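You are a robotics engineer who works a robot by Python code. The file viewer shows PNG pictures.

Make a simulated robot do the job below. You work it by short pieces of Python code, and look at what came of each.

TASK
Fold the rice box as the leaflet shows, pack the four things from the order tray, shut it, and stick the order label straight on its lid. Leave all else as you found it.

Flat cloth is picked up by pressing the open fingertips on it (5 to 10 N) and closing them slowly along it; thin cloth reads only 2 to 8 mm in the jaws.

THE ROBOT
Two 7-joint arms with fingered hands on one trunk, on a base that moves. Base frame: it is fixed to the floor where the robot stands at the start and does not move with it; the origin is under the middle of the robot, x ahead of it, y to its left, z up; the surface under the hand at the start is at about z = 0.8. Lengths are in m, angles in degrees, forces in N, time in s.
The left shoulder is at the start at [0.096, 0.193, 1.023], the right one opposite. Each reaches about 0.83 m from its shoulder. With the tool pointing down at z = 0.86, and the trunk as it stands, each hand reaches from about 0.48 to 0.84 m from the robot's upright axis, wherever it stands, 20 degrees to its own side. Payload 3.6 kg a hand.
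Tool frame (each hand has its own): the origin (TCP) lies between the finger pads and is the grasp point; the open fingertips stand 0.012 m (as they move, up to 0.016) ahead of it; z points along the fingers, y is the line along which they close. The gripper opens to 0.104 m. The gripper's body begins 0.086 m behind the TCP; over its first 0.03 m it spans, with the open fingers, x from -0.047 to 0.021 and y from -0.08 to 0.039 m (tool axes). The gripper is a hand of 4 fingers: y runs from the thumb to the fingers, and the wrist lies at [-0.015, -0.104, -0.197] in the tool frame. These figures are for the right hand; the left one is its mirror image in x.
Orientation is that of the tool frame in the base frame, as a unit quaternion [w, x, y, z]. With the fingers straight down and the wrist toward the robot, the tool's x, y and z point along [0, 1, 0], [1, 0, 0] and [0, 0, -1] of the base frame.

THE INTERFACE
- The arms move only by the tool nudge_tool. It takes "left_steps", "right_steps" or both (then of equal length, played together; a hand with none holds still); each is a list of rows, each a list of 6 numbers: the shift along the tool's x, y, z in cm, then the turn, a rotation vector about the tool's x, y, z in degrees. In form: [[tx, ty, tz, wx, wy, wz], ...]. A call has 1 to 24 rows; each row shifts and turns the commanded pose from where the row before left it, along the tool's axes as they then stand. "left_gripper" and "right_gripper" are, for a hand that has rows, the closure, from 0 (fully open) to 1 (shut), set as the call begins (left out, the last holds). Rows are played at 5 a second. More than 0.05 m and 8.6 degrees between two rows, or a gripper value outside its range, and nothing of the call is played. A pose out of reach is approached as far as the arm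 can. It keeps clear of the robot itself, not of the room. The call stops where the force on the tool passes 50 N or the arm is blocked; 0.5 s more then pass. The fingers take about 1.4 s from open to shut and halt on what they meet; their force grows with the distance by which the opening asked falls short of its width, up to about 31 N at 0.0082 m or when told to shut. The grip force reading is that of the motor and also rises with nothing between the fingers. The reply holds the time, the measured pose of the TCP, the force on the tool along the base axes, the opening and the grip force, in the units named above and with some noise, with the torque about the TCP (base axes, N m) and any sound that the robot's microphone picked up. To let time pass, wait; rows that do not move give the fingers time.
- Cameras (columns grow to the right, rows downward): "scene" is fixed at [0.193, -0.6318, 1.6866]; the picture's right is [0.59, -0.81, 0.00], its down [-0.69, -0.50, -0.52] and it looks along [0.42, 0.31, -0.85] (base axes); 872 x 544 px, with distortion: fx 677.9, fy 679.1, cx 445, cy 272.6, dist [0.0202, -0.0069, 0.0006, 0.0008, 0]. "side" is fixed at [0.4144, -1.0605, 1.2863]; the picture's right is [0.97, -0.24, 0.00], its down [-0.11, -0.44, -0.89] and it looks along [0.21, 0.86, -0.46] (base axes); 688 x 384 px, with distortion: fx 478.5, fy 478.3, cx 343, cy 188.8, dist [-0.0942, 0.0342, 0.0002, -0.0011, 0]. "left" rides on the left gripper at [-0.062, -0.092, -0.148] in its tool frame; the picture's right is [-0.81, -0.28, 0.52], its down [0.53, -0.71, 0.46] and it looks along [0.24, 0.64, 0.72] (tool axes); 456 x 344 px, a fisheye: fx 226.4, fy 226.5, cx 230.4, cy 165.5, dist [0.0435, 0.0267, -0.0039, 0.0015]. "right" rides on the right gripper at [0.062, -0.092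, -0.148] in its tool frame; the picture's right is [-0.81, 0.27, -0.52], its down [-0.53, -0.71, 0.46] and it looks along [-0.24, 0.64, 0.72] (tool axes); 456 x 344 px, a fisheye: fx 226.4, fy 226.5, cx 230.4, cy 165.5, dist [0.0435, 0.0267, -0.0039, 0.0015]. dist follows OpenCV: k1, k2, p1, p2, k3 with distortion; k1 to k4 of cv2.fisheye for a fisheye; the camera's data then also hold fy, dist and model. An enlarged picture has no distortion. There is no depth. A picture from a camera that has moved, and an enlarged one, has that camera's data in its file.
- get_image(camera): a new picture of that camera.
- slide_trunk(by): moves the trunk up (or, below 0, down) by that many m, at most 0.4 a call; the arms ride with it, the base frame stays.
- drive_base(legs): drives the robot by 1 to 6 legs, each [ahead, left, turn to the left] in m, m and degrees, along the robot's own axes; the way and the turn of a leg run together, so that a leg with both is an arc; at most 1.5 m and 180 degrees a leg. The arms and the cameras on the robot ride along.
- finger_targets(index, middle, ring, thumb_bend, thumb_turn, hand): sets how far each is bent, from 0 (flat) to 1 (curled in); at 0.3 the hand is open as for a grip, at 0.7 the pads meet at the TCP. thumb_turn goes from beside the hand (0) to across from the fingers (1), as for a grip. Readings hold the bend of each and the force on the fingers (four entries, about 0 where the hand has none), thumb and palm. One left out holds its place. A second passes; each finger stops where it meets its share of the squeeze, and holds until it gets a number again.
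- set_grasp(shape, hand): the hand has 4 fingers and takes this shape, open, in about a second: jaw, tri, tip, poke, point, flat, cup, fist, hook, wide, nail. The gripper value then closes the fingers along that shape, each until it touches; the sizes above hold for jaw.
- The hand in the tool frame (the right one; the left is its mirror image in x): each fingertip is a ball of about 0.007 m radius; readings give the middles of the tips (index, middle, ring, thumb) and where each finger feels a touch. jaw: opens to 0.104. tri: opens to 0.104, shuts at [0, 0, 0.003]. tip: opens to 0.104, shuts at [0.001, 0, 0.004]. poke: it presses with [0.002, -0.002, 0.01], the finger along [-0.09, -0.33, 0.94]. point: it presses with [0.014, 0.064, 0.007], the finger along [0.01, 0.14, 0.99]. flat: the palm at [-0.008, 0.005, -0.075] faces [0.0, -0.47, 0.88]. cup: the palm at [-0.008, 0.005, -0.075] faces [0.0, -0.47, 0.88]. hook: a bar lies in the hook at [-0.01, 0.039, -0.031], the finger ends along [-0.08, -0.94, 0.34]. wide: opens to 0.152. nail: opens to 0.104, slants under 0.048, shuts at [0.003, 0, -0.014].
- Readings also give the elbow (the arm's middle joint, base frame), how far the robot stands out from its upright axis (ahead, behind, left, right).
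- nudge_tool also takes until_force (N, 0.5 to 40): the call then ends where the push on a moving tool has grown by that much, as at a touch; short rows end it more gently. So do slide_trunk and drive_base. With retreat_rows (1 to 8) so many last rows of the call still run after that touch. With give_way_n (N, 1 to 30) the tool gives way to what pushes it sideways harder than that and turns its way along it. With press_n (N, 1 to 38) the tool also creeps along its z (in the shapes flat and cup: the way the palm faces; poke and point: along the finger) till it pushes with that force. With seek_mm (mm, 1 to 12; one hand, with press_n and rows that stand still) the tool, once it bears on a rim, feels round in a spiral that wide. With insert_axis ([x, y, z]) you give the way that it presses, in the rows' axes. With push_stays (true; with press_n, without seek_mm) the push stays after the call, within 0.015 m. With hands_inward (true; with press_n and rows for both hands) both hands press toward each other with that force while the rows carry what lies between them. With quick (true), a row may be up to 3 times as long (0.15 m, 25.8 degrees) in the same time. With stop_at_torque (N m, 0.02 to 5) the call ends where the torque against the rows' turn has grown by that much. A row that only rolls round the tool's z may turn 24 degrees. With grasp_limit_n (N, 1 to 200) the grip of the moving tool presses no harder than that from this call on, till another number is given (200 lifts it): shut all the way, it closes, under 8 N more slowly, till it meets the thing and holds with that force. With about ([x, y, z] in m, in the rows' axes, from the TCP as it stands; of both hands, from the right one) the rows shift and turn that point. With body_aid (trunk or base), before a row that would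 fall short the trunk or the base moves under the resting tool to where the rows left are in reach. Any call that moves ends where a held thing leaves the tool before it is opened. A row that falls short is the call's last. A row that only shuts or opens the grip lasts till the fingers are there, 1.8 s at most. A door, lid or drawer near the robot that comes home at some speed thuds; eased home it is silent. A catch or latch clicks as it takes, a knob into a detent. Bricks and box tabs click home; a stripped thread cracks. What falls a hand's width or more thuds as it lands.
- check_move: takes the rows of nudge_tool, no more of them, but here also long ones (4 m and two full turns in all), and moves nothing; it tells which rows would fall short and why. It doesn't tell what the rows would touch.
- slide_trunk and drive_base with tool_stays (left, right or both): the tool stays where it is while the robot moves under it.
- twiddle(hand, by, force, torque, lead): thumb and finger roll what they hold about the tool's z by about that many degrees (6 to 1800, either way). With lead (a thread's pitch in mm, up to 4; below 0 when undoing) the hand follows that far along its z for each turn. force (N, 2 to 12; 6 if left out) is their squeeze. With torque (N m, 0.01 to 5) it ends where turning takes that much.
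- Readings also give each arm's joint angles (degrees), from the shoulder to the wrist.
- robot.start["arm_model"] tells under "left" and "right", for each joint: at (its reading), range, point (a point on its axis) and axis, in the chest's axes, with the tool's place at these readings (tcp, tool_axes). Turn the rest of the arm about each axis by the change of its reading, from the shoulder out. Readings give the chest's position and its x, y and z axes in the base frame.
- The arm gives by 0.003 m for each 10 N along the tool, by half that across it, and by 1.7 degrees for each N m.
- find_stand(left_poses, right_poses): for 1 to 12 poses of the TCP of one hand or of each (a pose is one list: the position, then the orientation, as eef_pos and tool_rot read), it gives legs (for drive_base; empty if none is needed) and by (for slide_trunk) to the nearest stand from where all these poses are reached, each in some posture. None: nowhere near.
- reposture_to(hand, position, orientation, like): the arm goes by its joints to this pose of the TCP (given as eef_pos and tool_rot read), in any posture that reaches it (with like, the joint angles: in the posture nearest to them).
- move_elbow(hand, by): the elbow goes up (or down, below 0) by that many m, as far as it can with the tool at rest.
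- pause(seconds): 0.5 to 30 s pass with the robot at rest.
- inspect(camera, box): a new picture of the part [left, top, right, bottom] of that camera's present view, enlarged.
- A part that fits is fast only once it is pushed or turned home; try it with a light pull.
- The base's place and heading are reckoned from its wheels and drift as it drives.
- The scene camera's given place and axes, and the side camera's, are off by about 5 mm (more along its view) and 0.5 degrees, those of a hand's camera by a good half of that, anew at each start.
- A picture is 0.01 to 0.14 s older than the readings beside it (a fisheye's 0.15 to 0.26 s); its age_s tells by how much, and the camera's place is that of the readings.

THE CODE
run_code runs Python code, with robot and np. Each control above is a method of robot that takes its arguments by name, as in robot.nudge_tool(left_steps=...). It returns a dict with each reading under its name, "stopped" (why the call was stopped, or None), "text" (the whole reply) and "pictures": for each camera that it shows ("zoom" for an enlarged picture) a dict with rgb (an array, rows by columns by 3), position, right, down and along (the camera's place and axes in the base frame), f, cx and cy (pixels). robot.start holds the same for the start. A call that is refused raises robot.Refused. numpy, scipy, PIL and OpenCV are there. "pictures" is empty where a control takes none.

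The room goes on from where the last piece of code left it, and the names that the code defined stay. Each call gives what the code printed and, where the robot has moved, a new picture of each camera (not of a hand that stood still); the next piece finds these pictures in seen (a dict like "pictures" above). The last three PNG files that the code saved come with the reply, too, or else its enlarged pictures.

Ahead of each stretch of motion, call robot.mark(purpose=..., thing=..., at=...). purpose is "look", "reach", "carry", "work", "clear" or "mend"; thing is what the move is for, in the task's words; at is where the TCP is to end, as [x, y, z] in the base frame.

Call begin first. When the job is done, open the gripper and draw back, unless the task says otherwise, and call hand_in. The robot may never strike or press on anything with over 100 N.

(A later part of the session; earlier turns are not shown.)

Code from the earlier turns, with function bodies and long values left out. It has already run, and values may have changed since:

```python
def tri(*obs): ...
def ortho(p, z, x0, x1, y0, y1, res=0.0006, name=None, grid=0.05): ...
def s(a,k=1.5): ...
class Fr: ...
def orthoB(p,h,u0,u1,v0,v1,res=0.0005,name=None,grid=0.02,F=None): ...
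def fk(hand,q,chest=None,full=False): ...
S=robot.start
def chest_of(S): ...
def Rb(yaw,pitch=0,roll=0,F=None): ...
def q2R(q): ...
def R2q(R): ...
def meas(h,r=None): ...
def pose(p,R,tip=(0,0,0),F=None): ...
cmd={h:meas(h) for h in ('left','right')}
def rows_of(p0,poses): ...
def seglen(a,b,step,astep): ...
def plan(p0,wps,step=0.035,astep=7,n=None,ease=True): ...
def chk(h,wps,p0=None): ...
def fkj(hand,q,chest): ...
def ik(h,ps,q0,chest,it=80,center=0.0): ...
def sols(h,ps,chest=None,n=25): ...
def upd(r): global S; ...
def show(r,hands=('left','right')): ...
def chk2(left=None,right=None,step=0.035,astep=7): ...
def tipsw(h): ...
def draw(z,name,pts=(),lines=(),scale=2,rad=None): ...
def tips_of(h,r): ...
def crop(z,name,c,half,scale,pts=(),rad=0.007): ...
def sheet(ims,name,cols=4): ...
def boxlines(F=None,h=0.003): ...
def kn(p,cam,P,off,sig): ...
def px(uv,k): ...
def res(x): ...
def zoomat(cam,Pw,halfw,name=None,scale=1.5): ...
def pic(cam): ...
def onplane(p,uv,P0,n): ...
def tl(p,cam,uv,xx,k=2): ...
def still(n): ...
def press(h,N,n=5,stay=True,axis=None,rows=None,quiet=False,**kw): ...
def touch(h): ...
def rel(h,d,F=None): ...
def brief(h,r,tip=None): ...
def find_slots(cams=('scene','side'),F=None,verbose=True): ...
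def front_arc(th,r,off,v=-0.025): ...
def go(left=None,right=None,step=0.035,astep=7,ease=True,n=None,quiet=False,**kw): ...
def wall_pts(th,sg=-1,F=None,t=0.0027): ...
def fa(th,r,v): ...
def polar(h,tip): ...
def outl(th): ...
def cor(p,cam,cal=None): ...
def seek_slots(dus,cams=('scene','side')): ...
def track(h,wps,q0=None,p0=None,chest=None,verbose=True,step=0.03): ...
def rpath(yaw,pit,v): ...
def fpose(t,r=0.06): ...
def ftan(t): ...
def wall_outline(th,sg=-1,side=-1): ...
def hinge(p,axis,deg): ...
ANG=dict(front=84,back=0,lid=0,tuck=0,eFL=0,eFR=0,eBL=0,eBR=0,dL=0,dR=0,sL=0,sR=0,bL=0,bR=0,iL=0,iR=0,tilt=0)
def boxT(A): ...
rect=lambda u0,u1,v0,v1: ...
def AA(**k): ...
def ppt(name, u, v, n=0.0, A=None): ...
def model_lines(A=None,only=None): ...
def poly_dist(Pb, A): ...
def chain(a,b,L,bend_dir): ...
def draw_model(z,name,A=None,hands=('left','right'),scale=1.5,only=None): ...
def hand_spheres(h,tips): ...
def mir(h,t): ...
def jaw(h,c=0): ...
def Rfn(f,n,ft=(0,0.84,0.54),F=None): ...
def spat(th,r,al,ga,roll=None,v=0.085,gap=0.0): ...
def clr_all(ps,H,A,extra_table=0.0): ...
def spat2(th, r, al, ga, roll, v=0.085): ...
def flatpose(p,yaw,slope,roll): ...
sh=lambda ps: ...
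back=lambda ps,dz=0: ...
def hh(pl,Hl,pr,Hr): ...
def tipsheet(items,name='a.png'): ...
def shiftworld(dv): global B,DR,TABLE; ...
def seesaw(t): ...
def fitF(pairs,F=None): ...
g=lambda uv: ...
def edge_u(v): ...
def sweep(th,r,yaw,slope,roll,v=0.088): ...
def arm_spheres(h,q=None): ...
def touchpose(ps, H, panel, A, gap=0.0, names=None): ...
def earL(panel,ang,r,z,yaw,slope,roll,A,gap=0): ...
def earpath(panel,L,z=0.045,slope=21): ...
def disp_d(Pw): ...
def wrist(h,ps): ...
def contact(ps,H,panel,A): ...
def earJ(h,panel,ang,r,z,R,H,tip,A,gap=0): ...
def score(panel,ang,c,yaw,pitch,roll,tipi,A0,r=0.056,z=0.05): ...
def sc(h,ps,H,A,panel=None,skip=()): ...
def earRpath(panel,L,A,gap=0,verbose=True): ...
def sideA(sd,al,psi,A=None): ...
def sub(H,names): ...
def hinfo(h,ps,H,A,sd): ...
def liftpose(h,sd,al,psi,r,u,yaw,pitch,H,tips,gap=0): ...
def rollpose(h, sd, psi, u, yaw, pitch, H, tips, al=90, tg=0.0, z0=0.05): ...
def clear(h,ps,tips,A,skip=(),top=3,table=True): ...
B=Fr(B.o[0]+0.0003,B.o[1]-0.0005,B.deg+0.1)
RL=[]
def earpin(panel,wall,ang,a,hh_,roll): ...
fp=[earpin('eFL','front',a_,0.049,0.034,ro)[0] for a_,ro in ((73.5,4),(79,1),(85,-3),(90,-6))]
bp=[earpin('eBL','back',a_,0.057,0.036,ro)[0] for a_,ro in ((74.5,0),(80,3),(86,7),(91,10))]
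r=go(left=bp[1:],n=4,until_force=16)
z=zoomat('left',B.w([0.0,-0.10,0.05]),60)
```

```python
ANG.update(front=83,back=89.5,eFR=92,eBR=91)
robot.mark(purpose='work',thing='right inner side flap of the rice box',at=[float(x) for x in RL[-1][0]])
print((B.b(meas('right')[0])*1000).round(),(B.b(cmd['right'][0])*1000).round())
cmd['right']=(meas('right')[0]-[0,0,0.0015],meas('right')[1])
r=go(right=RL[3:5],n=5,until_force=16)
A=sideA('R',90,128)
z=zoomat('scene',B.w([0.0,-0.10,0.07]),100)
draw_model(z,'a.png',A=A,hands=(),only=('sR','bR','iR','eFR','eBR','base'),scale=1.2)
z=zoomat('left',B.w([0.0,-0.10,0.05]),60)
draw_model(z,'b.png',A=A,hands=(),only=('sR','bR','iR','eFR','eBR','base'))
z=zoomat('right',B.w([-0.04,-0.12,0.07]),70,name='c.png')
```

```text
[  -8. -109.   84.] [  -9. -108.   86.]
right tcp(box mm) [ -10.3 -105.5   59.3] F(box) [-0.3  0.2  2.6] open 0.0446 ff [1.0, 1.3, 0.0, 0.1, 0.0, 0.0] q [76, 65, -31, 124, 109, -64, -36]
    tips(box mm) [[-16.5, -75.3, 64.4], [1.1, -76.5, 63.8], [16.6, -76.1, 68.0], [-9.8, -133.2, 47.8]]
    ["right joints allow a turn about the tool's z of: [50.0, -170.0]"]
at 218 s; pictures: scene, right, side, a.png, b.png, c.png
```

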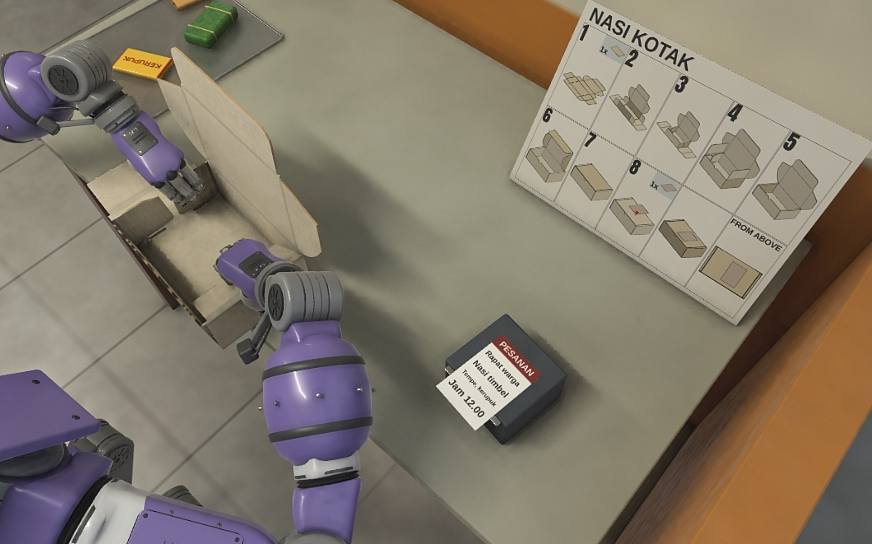

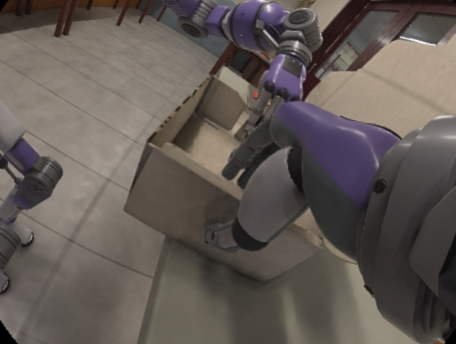

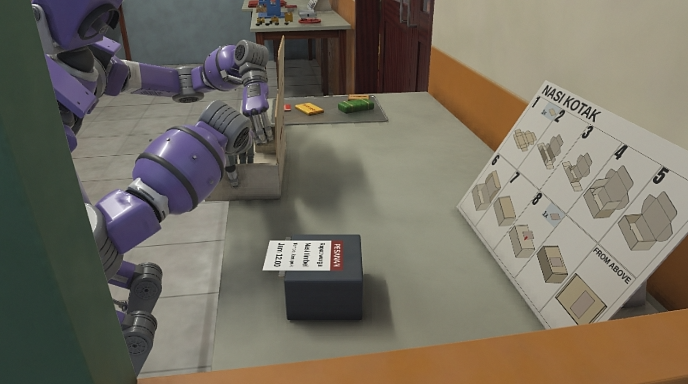

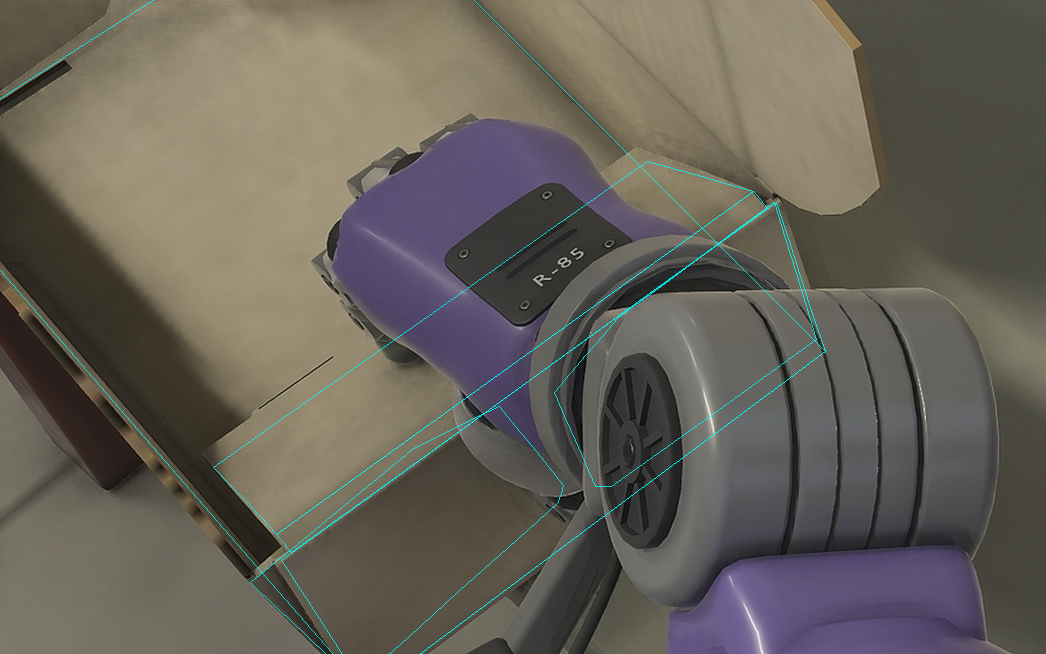

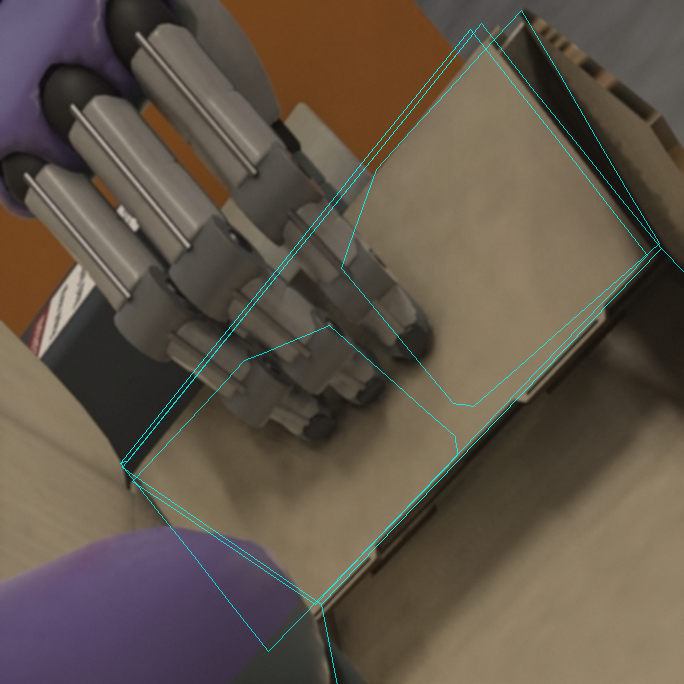

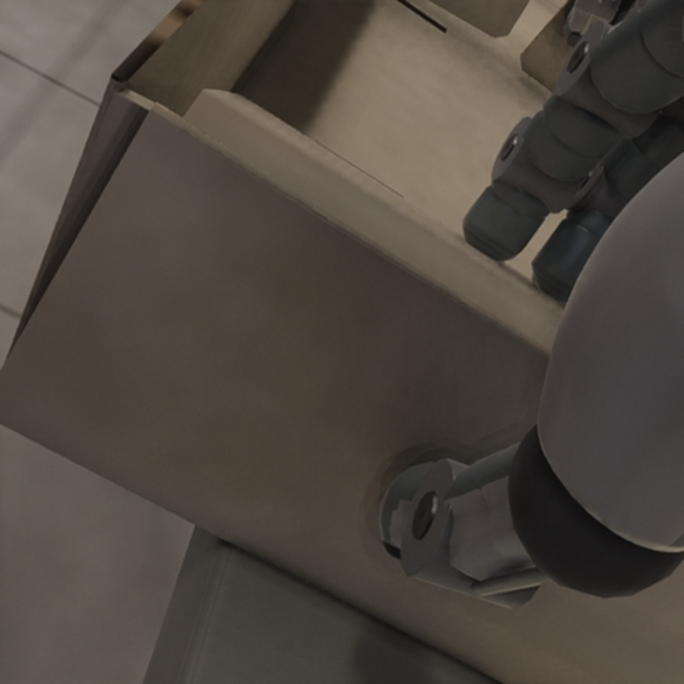

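```python
p1=(RL[5][0]+B.R@np.array([0,-0.004,-0.002]),RL[5][1])
p2=pose((-0.010,-0.1195,0.032),Rb(90,3),(0,0,0.0035))
r=go(right=[p1],n=3,until_force=16)
r=go(right=[p2],n=2,ease=False,right_gripper=1.0,grasp_limit_n=24)
print([l for l in r['text'].split('\n') if 'sound' in l or 'click' in l or 'touch' in l])
r=upd(robot.nudge_tool(right_steps=still(2))); show(r,['right'])
print([l for l in r['text'].split('\n') if 'sound' in l or 'click' in l or 'touch' in l])
A=sideA('R',90,180)
z=zoomat('scene',B.w([0.0,-0.10,0.05]),100)
draw_model(z,'a.png',A=A,hands=(),only=('sR','bR','iR','base'),scale=1.2)
z=zoomat('left',B.w([0.0,-0.11,0.04]),55,name='b.png')
z=zoomat('right',B.w([-0.04,-0.12,0.07]),70,name='c.png')
```

```text
right tcp(box mm) [ -10.3 -106.    40.2] F(box) [-0.5  0.4  3.2] open 0.0456 ff [1.1, 1.1, 0.0, 0.0, 0.0, 0.0] q [83, 60, -38, 124, 99, -73, -27]
    tips(box mm) [[-16.5, -75.4, 39.3], [2.0, -75.6, 38.6], [16.6, -75.5, 43.0], [-9.8, -135.4, 34.3]]
    ["right joints allow a turn about the tool's z of: [50.0, -170.0]"]
right tcp(box mm) [  -9.9 -119.    36.6] F(box) [1.2 1.4 1. ] open 0.0382 ff [0.5, 1.0, 0.9, 0.1, 0.0, 0.0] q [84, 61, -38, 124, 99, -76, -27]
    tips(box mm) [[-15.8, -87.1, 33.6], [0.9, -87.8, 33.8], [17.5, -89.6, 38.3], [-10.2, -139.8, 33.1]]
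    ["right joints allow a turn about the tool's z of: [50.0, -170.0]"]
['left_touch: [[-0.0052, -0.0013, 0.0034], [0.0106, -0.0017, 0.0029], [0.028, -0.0012, -0.0006], [0.0002, -0.0038, 0.0034]]', 'right_touch: [[0.005, 0.0254, 0.006], [-0.0107, 0.0255, 0.0057], [-0.0274, 0.0243, 0.0026], -]']
right tcp(box mm) [ -12.1 -118.7   37.4] F(box) [-0.  -0.9  0.5] open 0.0246 ff [9.4, 4.3, 1.5, 0.2, 16.0, 0.0] q [84, 61, -38, 124, 99, -76, -27]
    tips(box mm) [[-18.5, -92.8, 36.6], [-1.4, -92.8, 35.4], [14.5, -93.1, 37.9], [-13.1, -121.9, 36.2]]
    ["right joints allow a turn about the tool's z of: [50.0, -170.0]"]
['left_touch: [[-0.0054, -0.0013, 0.0034], [0.0105, -0.0021, 0.0027], [0.0283, -0.002, -0.0015], [0.0004, -0.0045, 0.0028]]', 'right_touch: [[0.006, 0.0208, 0.0041], [-0.0106, 0.0212, 0.0038], [-0.0268, 0.02, -0.0002], [0.0009, 0.0021, 0.0007]]']
at 224 s; pictures: scene, right, side, a.png, b.png, c.png
```

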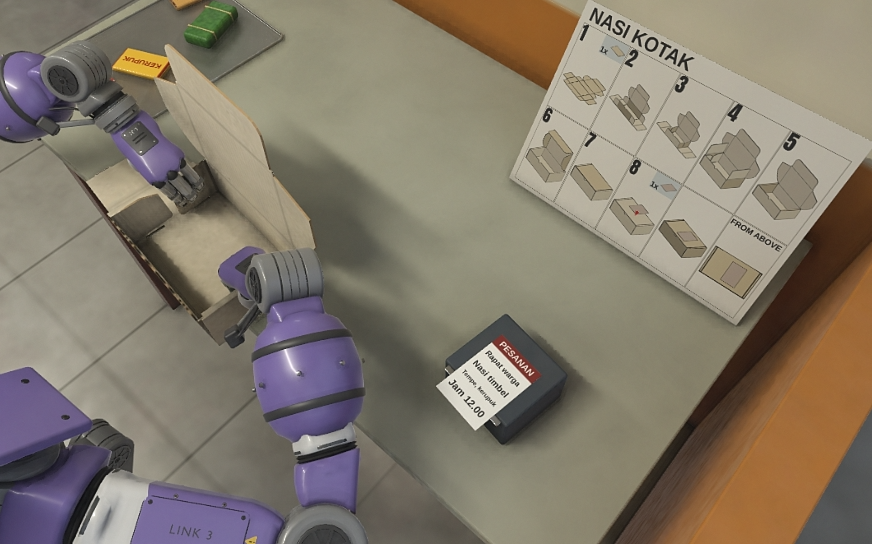

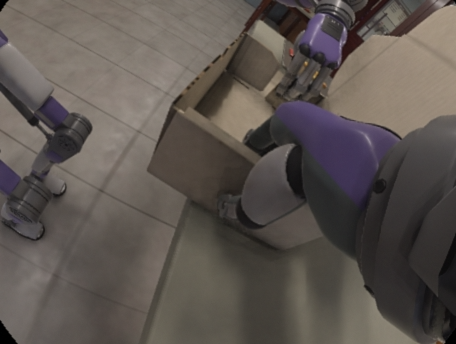

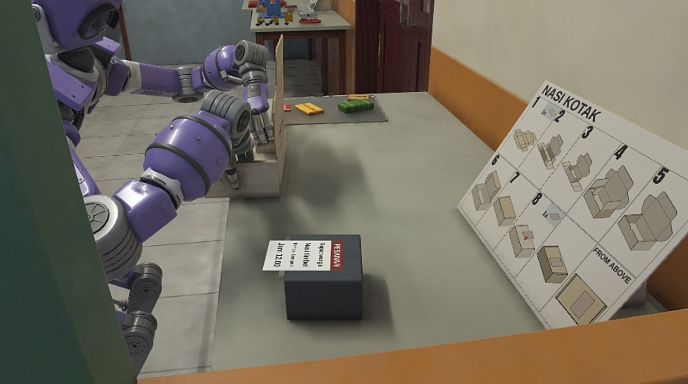

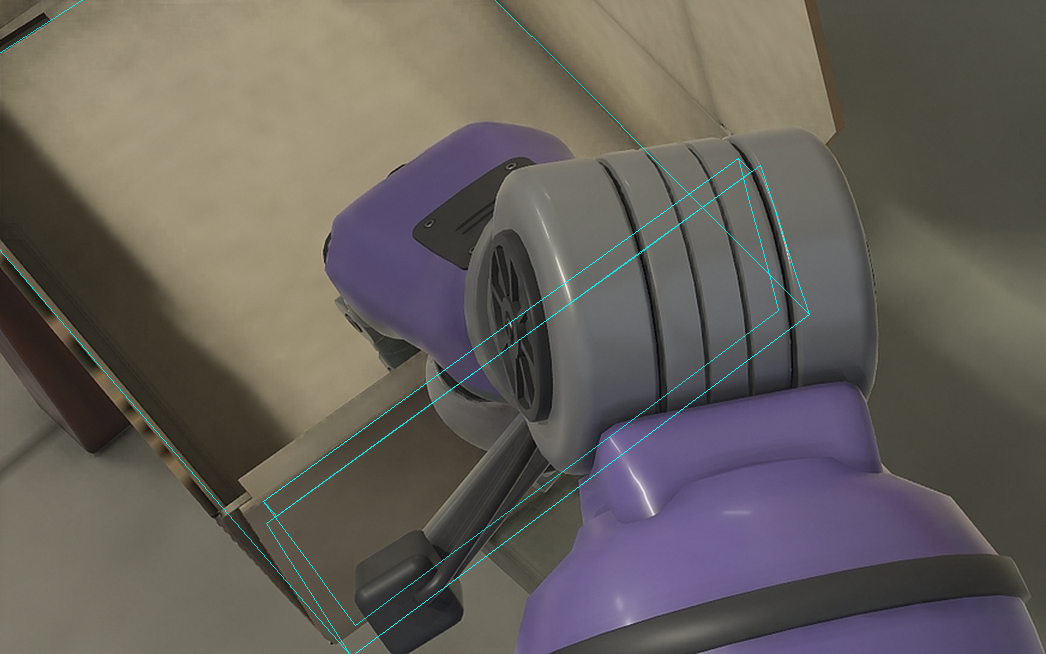

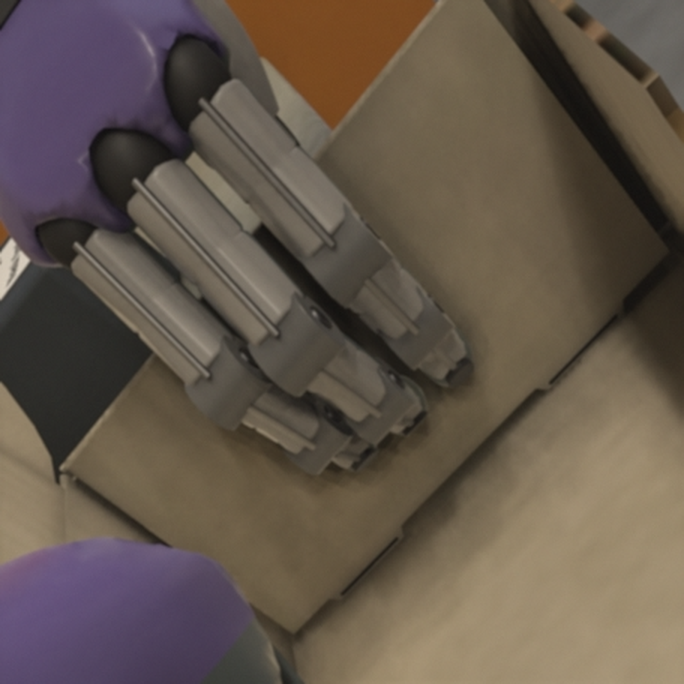

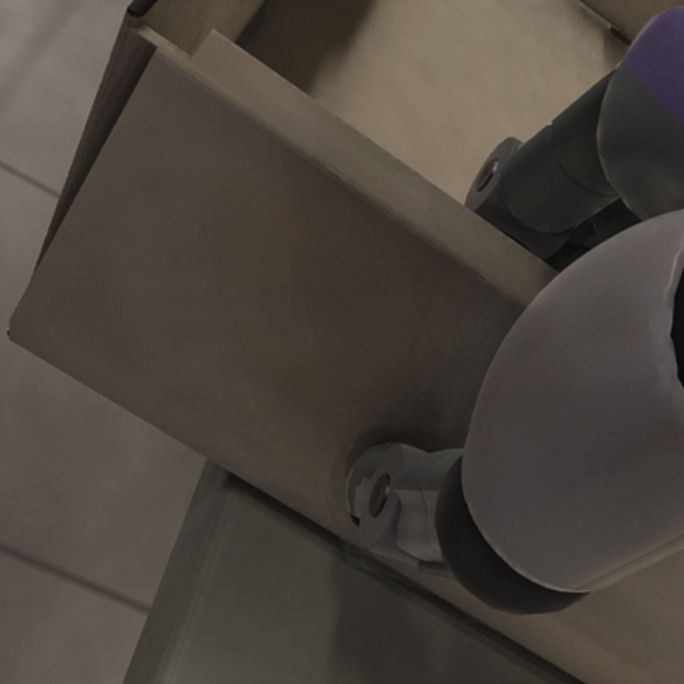

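```python
print(r['text'][-900:])
z1=zoomat('left',B.w([-0.04,-0.10,0.005]),22,name='a.png')
z2=zoomat('left',B.w([0.04,-0.10,0.005]),22,name='b.png')
z=zoomat('scene',B.w([0.0,0.0,0.03]),130)
draw_model(z,'c.png',A=A,hands=(),only=('sR','bR','iR','base','front','sL','eFL'),scale=1.4)
```

```text
ght_mean force: [0.87, 0.97, 0.44]
right_torque: [0.04, -0.01, 0.01]
right_opening: 0.0246
right_finger_force: 24.1
right_shape: jaw
right_bend: [0.56, 0.56, 0.56, 0.72, 1.0]
right_finger forces: [9.4, 4.3, 1.5, 0.2, 16.0, 0.0]
right_fingertips: [[0.0063, 0.0259, 0.0021], [-0.0108, 0.0257, 0.0032], [-0.0267, 0.0255, 0.0006], [0.001, -0.0032, 0.0011]]
right_touch: [[0.006, 0.0208, 0.0041], [-0.0106, 0.0212, 0.0038], [-0.0268, 0.02, -0.0002], [0.0009, 0.0021, 0.0007]]
right_joint angles: [84.1, 61.3, -38.2, 124.3, 99.0, -75.5, -26.9]
right_elbow: [0.2251, -0.4528, 0.9314]
right joints allow a turn about the tool's z of: [50.0, -170.0]
trunk travel left (down, up): [-0.253, 0.283]
robot x, y, heading: [-0.0069, 0.0003, -0.1]
stands out: [0.548, 0.291, 0.472, 0.535]
chest position: [0.0707, 0.0033, 1.0381]
chest axes: [[0.803, -0.0009, -0.596], [0.0013, 1.0, 0.0001], [0.596, -0.0008, 0.803]]
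at 225 s; pictures: a.png, b.png, c.png
```

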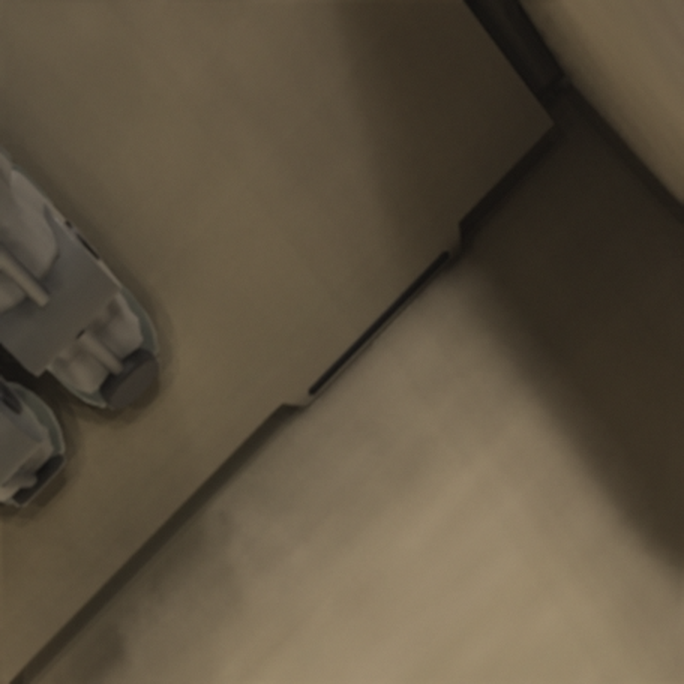

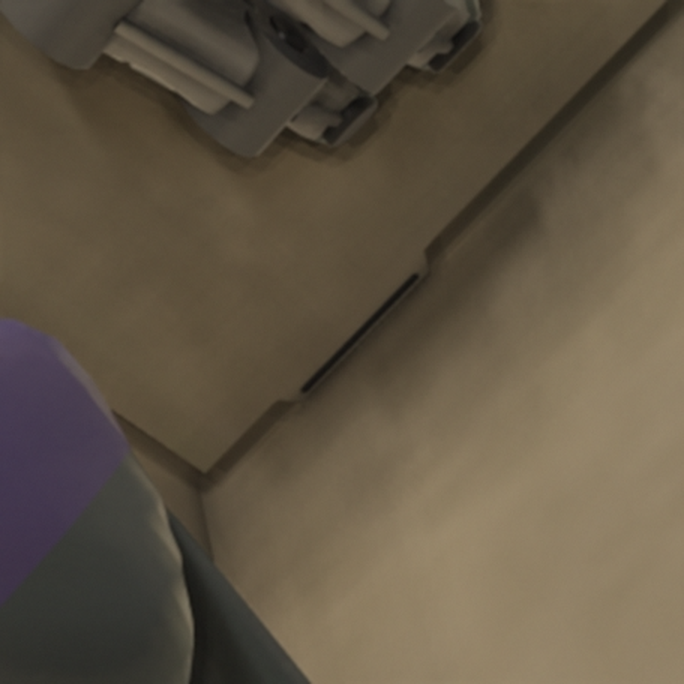

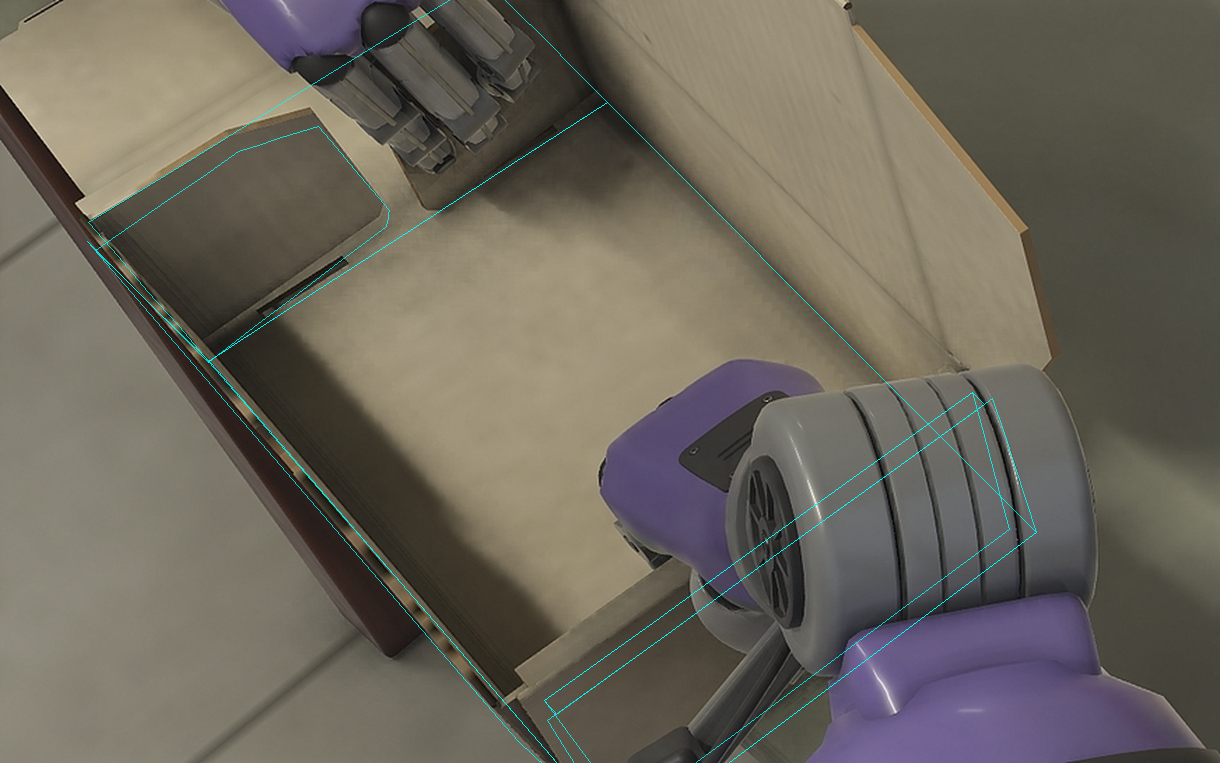

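```python
def tell(r): print([l for l in r['text'].split('\n') if any(k in l for k in('sound','click','heard','microphone','_touch'))])
r=upd(robot.nudge_tool(right_steps=still(2),right_gripper=1.0,grasp_limit_n=200)); show(r,['right']); tell(r)
print(S['right_finger_force'],S['right_bend'])
z=zoomat('left',B.w([0.0,-0.10,0.03]),50,name='a.png')
```

```text
right tcp(box mm) [ -12.2 -118.6   37.3] F(box) [-1.4 -0.7 -0.6] open 0.0136 ff [13.6, 6.4, 2.4, 0.1, 23.1, 0.1] q [84, 61, -38, 124, 99, -76, -27]
    tips(box mm) [[-18.5, -98.9, 35.0], [-1.4, -97.1, 34.9], [15.0, -97.2, 39.8], [-12.3, -116.3, 36.7]]
    ["right joints allow a turn about the tool's z of: [50.0, -170.0]"]
['left_touch: [[-0.0057, 0.0006, 0.0042], [0.0095, -0.0016, 0.0035], [0.0247, -0.0033, -0.0004], [0.0002, -0.0027, 0.0035]]', 'right_touch: [[0.0052, 0.0165, 0.0033], [-0.0113, 0.0161, 0.0025], [-0.027, 0.0153, -0.0003], [-0.0003, 0.0067, 0.0006]]']
30.6 [0.61, 0.6, 0.6, 0.72, 1.0]
at 226 s; pictures: scene, right, side, a.png
```

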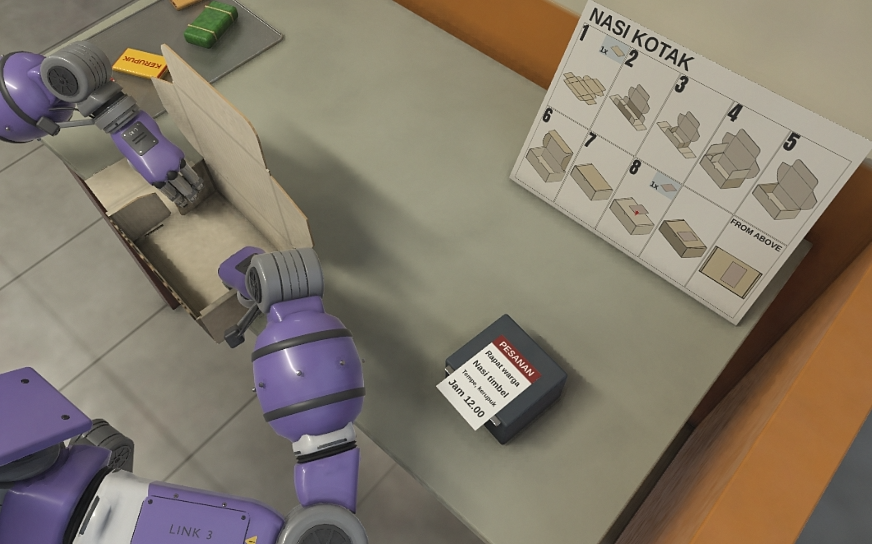

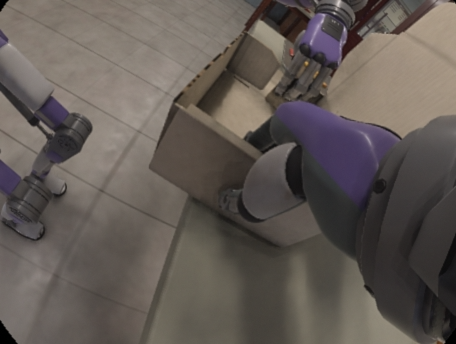

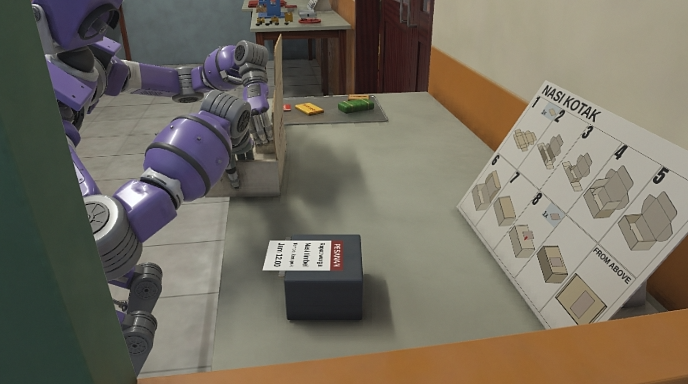

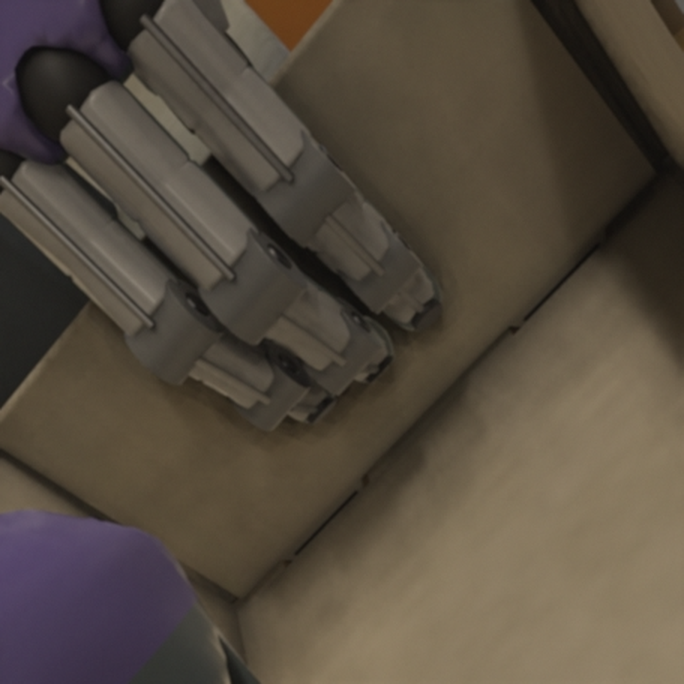

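```python
print(r['text'][:600]); print([k for k in r if k not in S or 'sound' in k])
z1=zoomat('left',B.w([-0.04,-0.10,0.005]),22,name='a.png')
z2=zoomat('left',B.w([0.04,-0.10,0.005]),22,name='b.png')
z=zoomat('scene',B.w([0.0,0.0,0.03]),140,name='c.png'); zc=z
```

```text
time: 225.5
left_eef_pos: [0.4889, 0.087, 0.8428]
left_tool_rot: [0.041, 0.992, -0.082, 0.084]
left_ft_force: [0.2, 0.5, 0.6]
left_mean force: [0.71, 0.71, 1.42]
left_torque: [-0.01, -0.04, 0.02]
left_opening: 0.0
left_finger_force: 16.0
left_shape: jaw
left_bend: [0.7, 0.71, 0.71, 0.69, 1.0]
left_finger forces: [8.6, 3.8, 0.8, 0.1, 13.4, 0.0]
left_fingertips: [[-0.0048, 0.0047, 0.0047], [0.0109, 0.0032, 0.004], [0.0266, 0.0029, -0.0014], [0.0006, -0.0069, 0.002]]
left_touch: [[-0.0057, 0.0006, 0.0042], [0.0095, -0.0016, 0.0035], [0.0247, -0.0033, -0.0004], [0.0002, -0.0027, 0.0035]]
left_join
[]
at 226 s; pictures: a.png, b.png, c.png
```

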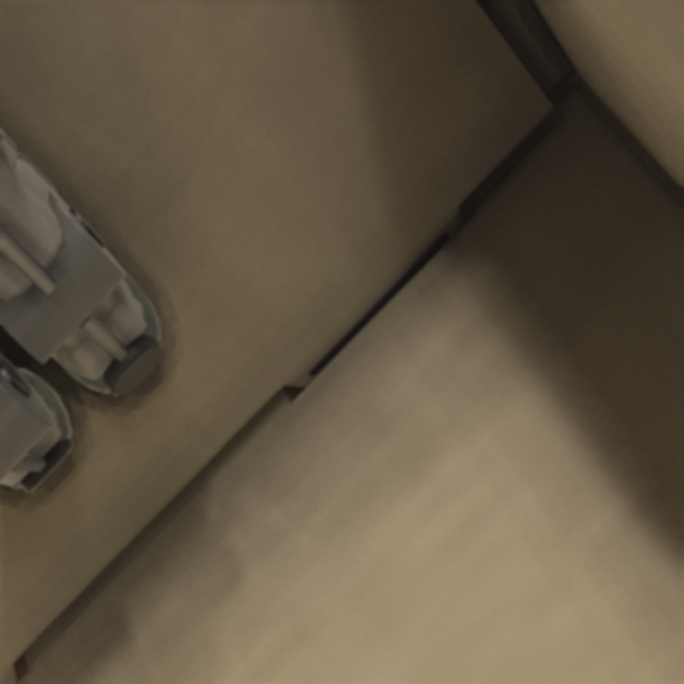

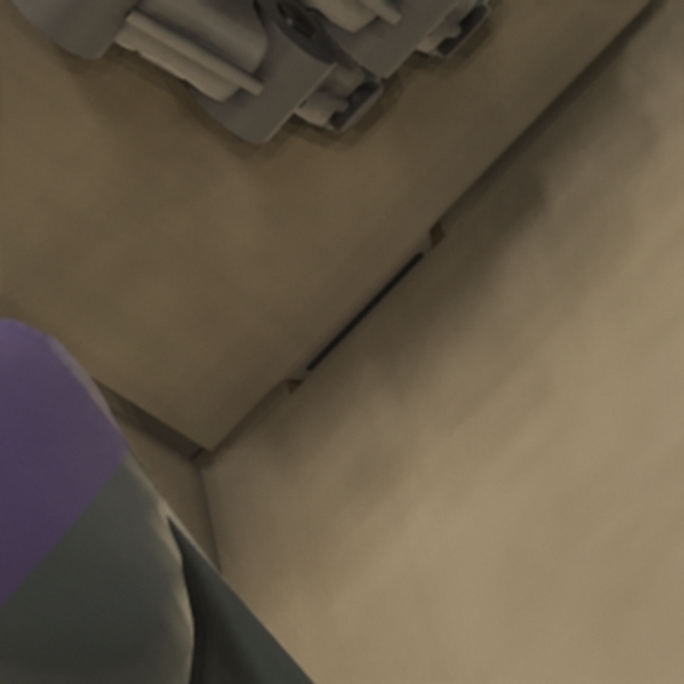

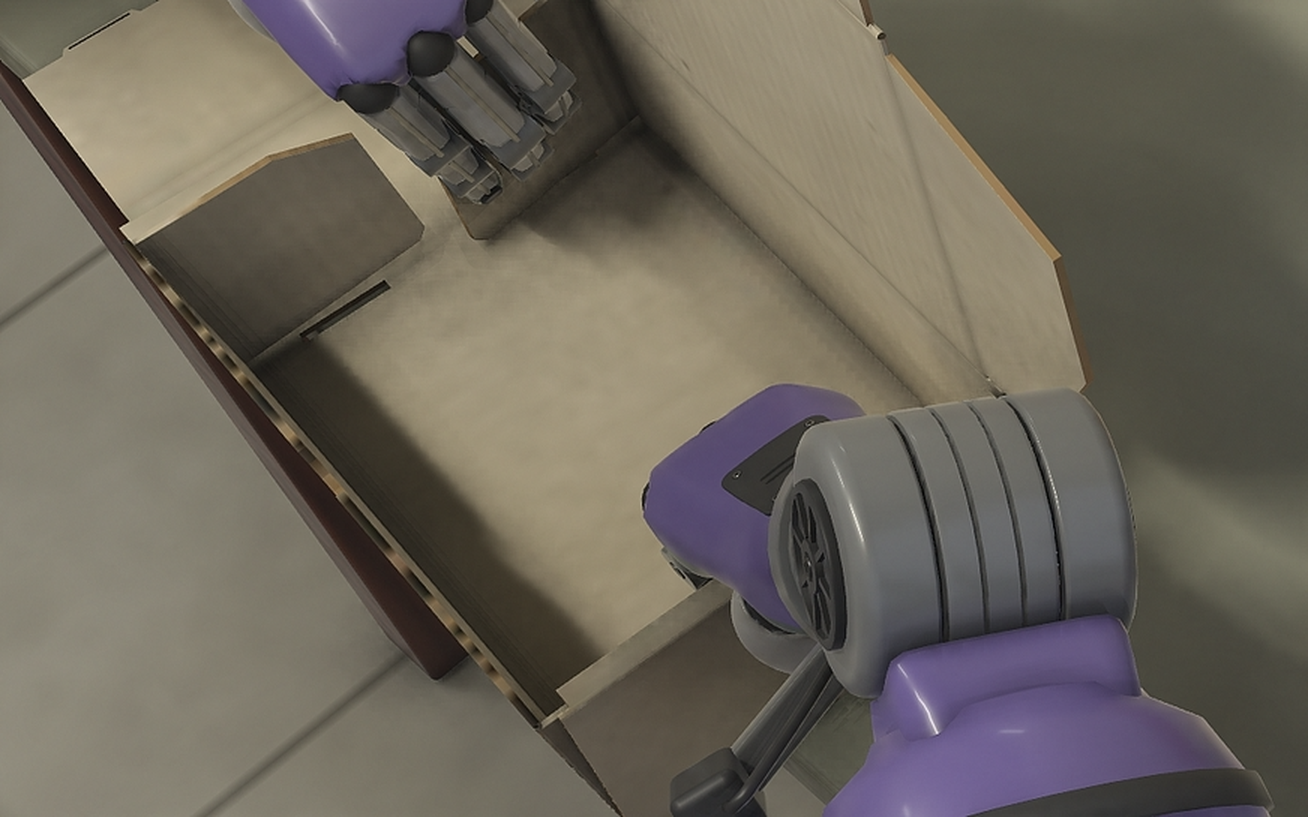

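```python
print(list(S.keys()))
z1=zoomat('right',B.w([-0.075,-0.105,0.078]),22,name='a.png')
z2=zoomat('scene',B.w([-0.075,-0.105,0.078]),22,name='b.png')
z3=zoomat('side',B.w([0.06,-0.105,0.06]),30,name='c.png')
```

```text
['stopped', 'text', 'time', 'left_eef_pos', 'left_tool_rot', 'left_ft_force', 'left_torque', 'left_opening', 'left_finger_force', 'left_shape', 'left_bend', 'left_finger forces', 'left_fingertips', 'left_joint angles', 'left_elbow', 'right_eef_pos', 'right_tool_rot', 'right_ft_force', 'right_torque', 'right_opening', 'right_finger_force', 'right_shape', 'right_bend', 'right_finger forces', 'right_fingertips', 'right_joint angles', 'right_elbow', 'trunk travel left (down, up)', 'robot x, y, heading', 'stands out', 'chest position', 'chest axes', 'pictures', 'arm_model', "left joints allow a turn about the tool's z of", "right joints allow a turn about the tool's z of", 'left_touch', 'left_mean force', 'left_still pressing with', 'right_mean force', 'right_touch', 'right hand out of reach, approached as far as the arm can', 'right_still pressing with', 'stopped in row 4 (right hand)']
at 226 s; pictures: a.png, b.png, c.png
```

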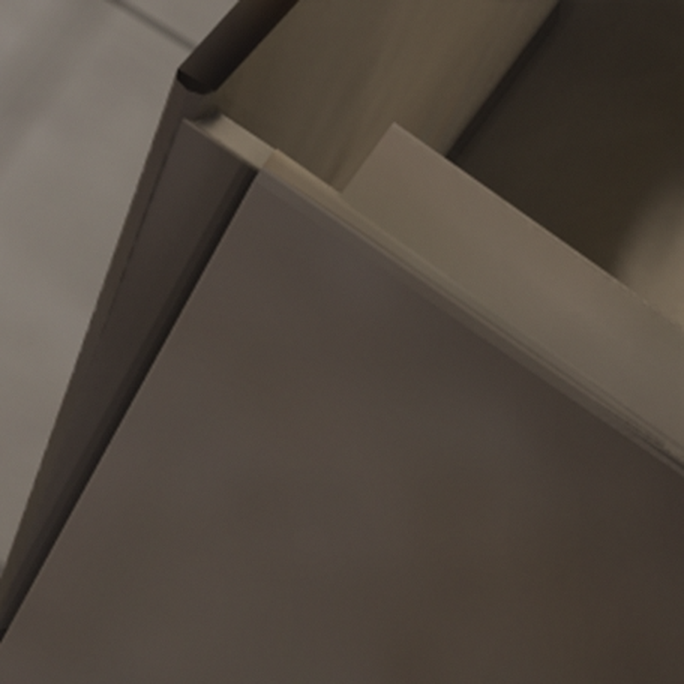

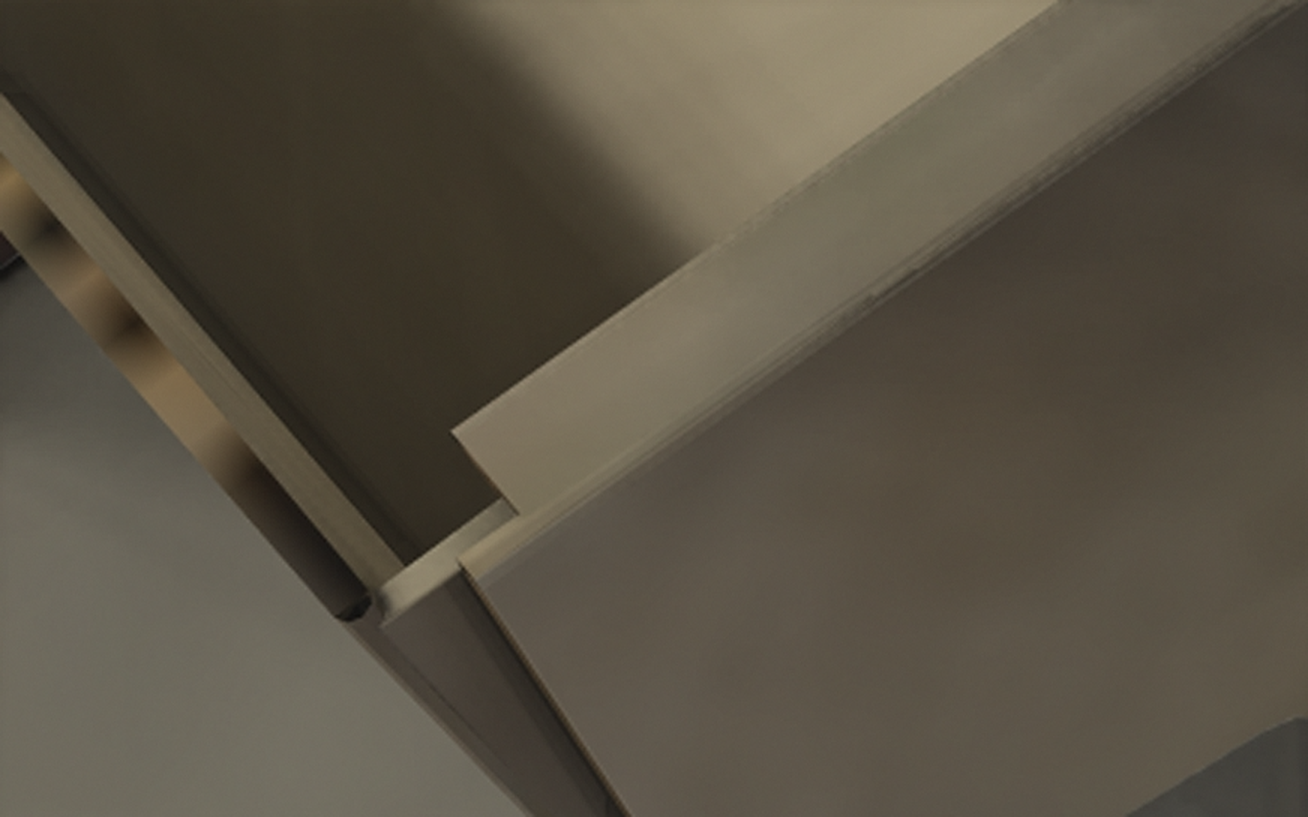

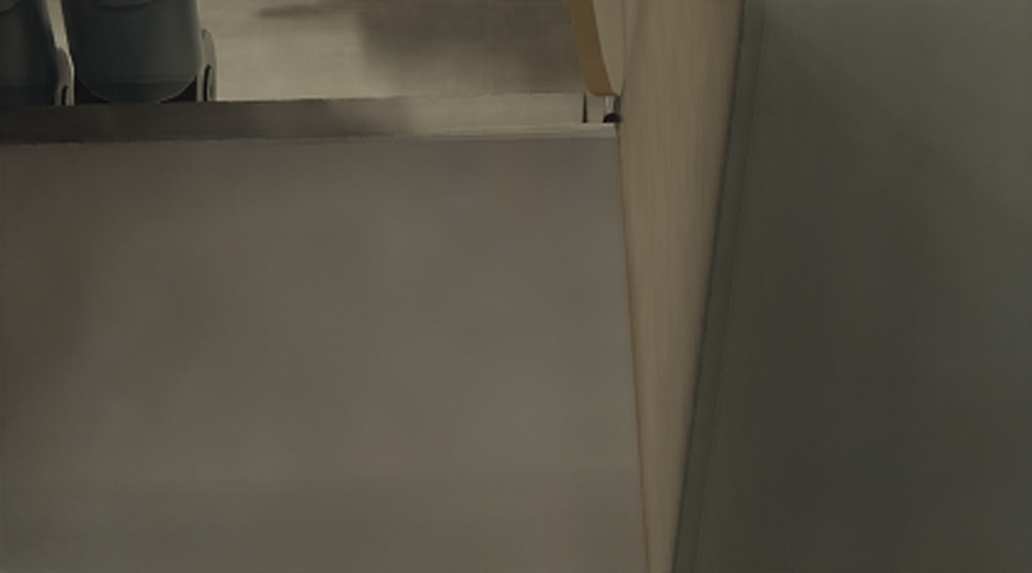

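```python
print(r['text'][600:])
q=robot.inspect(camera='scene',box=[540,40,700,140]); print(q['text'])
```

```text
t angles: [95.2, 44.1, -46.8, 107.7, 97.1, -79.6, -48.2]
left_elbow: [0.2995, 0.3951, 0.9175]
right_eef_pos: [0.4148, -0.1433, 0.8373]
right_tool_rot: [0.0, 0.083, 0.996, 0.024]
right_ft_force: [-1.5, -0.5, -0.6]
right_mean force: [-0.65, -0.63, 0.09]
right_torque: [0.01, 0.02, 0.05]
right_opening: 0.0136
right_finger_force: 30.6
right_shape: jaw
right_bend: [0.61, 0.6, 0.6, 0.72, 1.0]
right_finger forces: [13.6, 6.4, 2.4, 0.1, 23.1, 0.1]
right_fingertips: [[0.0062, 0.0196, 0.0033], [-0.0109, 0.0213, 0.0034], [-0.0273, 0.0214, -0.0016], [0.0001, 0.0023, 0.0007]]
right_touch: [[0.0052, 0.0165, 0.0033], [-0.0113, 0.0161, 0.0025], [-0.027, 0.0153, -0.0003], [-0.0003, 0.0067, 0.0006]]
right_joint angles: [84.1, 61.2, -38.3, 124.3, 99.0, -75.6, -26.9]
right_elbow: [0.2273, -0.4567, 0.9316]
right joints allow a turn about the tool's z of: [50.0, -170.0]
trunk travel left (down, up): [-0.253, 0.283]
robot x, y, heading: [-0.0069, 0.0003, -0.1]
stands out: [0.548, 0.291, 0.473, 0.534]
chest position: [0.0707, 0.0033, 1.0381]
chest axes: [[0.803, -0.001, -0.596], [0.0012, 1.0, 0.0001], [0.596, -0.0008, 0.803]]
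5.46 times; it has an f, cx and cy of its own
at 226 s; pictures: 481_zoom.png
```

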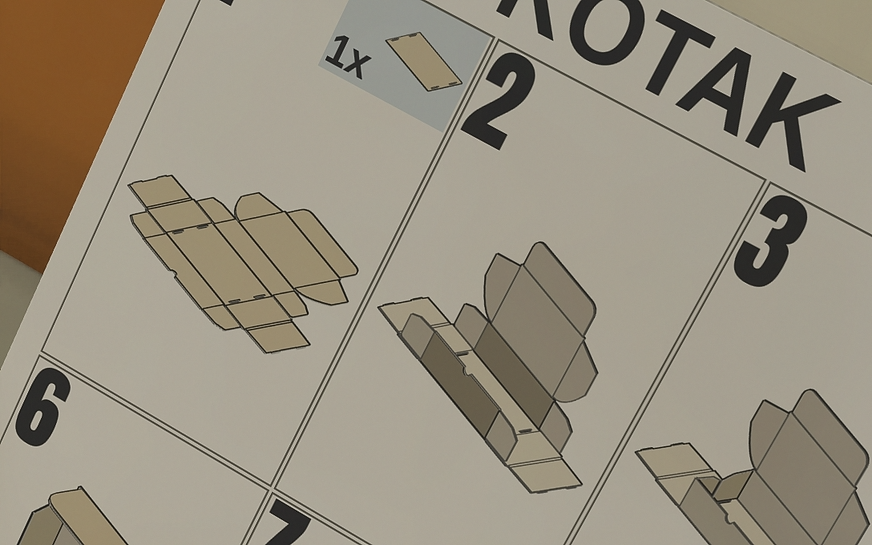

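```python
r=press('right',18,n=3,stay=False); tell(r)
z1=zoomat('left',B.w([-0.04,-0.10,0.005]),22,name='a.png')
z2=zoomat('left',B.w([0.04,-0.10,0.005]),22,name='b.png')
```

```text
right tcp(box mm) [ -10.8 -117.6   32.2] F(box) [-1.  -3.9 15.6] open 0.0135 ff [13.8, 7.4, 3.0, 0.0, 28.1, 0.0] q [83, 62, -38, 124, 98, -74, -28]
    tips(box mm) [[-17.1, -97.9, 30.0], [0.2, -96.4, 30.3], [16.3, -96.2, 35.1], [-11.0, -115.3, 31.6]]
    ["right joints allow a turn about the tool's z of: [50.0, -170.0]"]
['left_touch: [[-0.0056, 0.0001, 0.0042], [0.0111, -0.0018, 0.0028], [0.0258, -0.0029, -0.0008], [0.0012, -0.0039, 0.0028]]', 'right_touch: [[0.0054, 0.0159, 0.0029], [-0.0107, 0.0152, 0.0029], [-0.0263, 0.0163, -0.0008], [-0.0002, 0.0057, 0.0007]]']
at 227 s; pictures: scene, right, side, a.png, b.png
```

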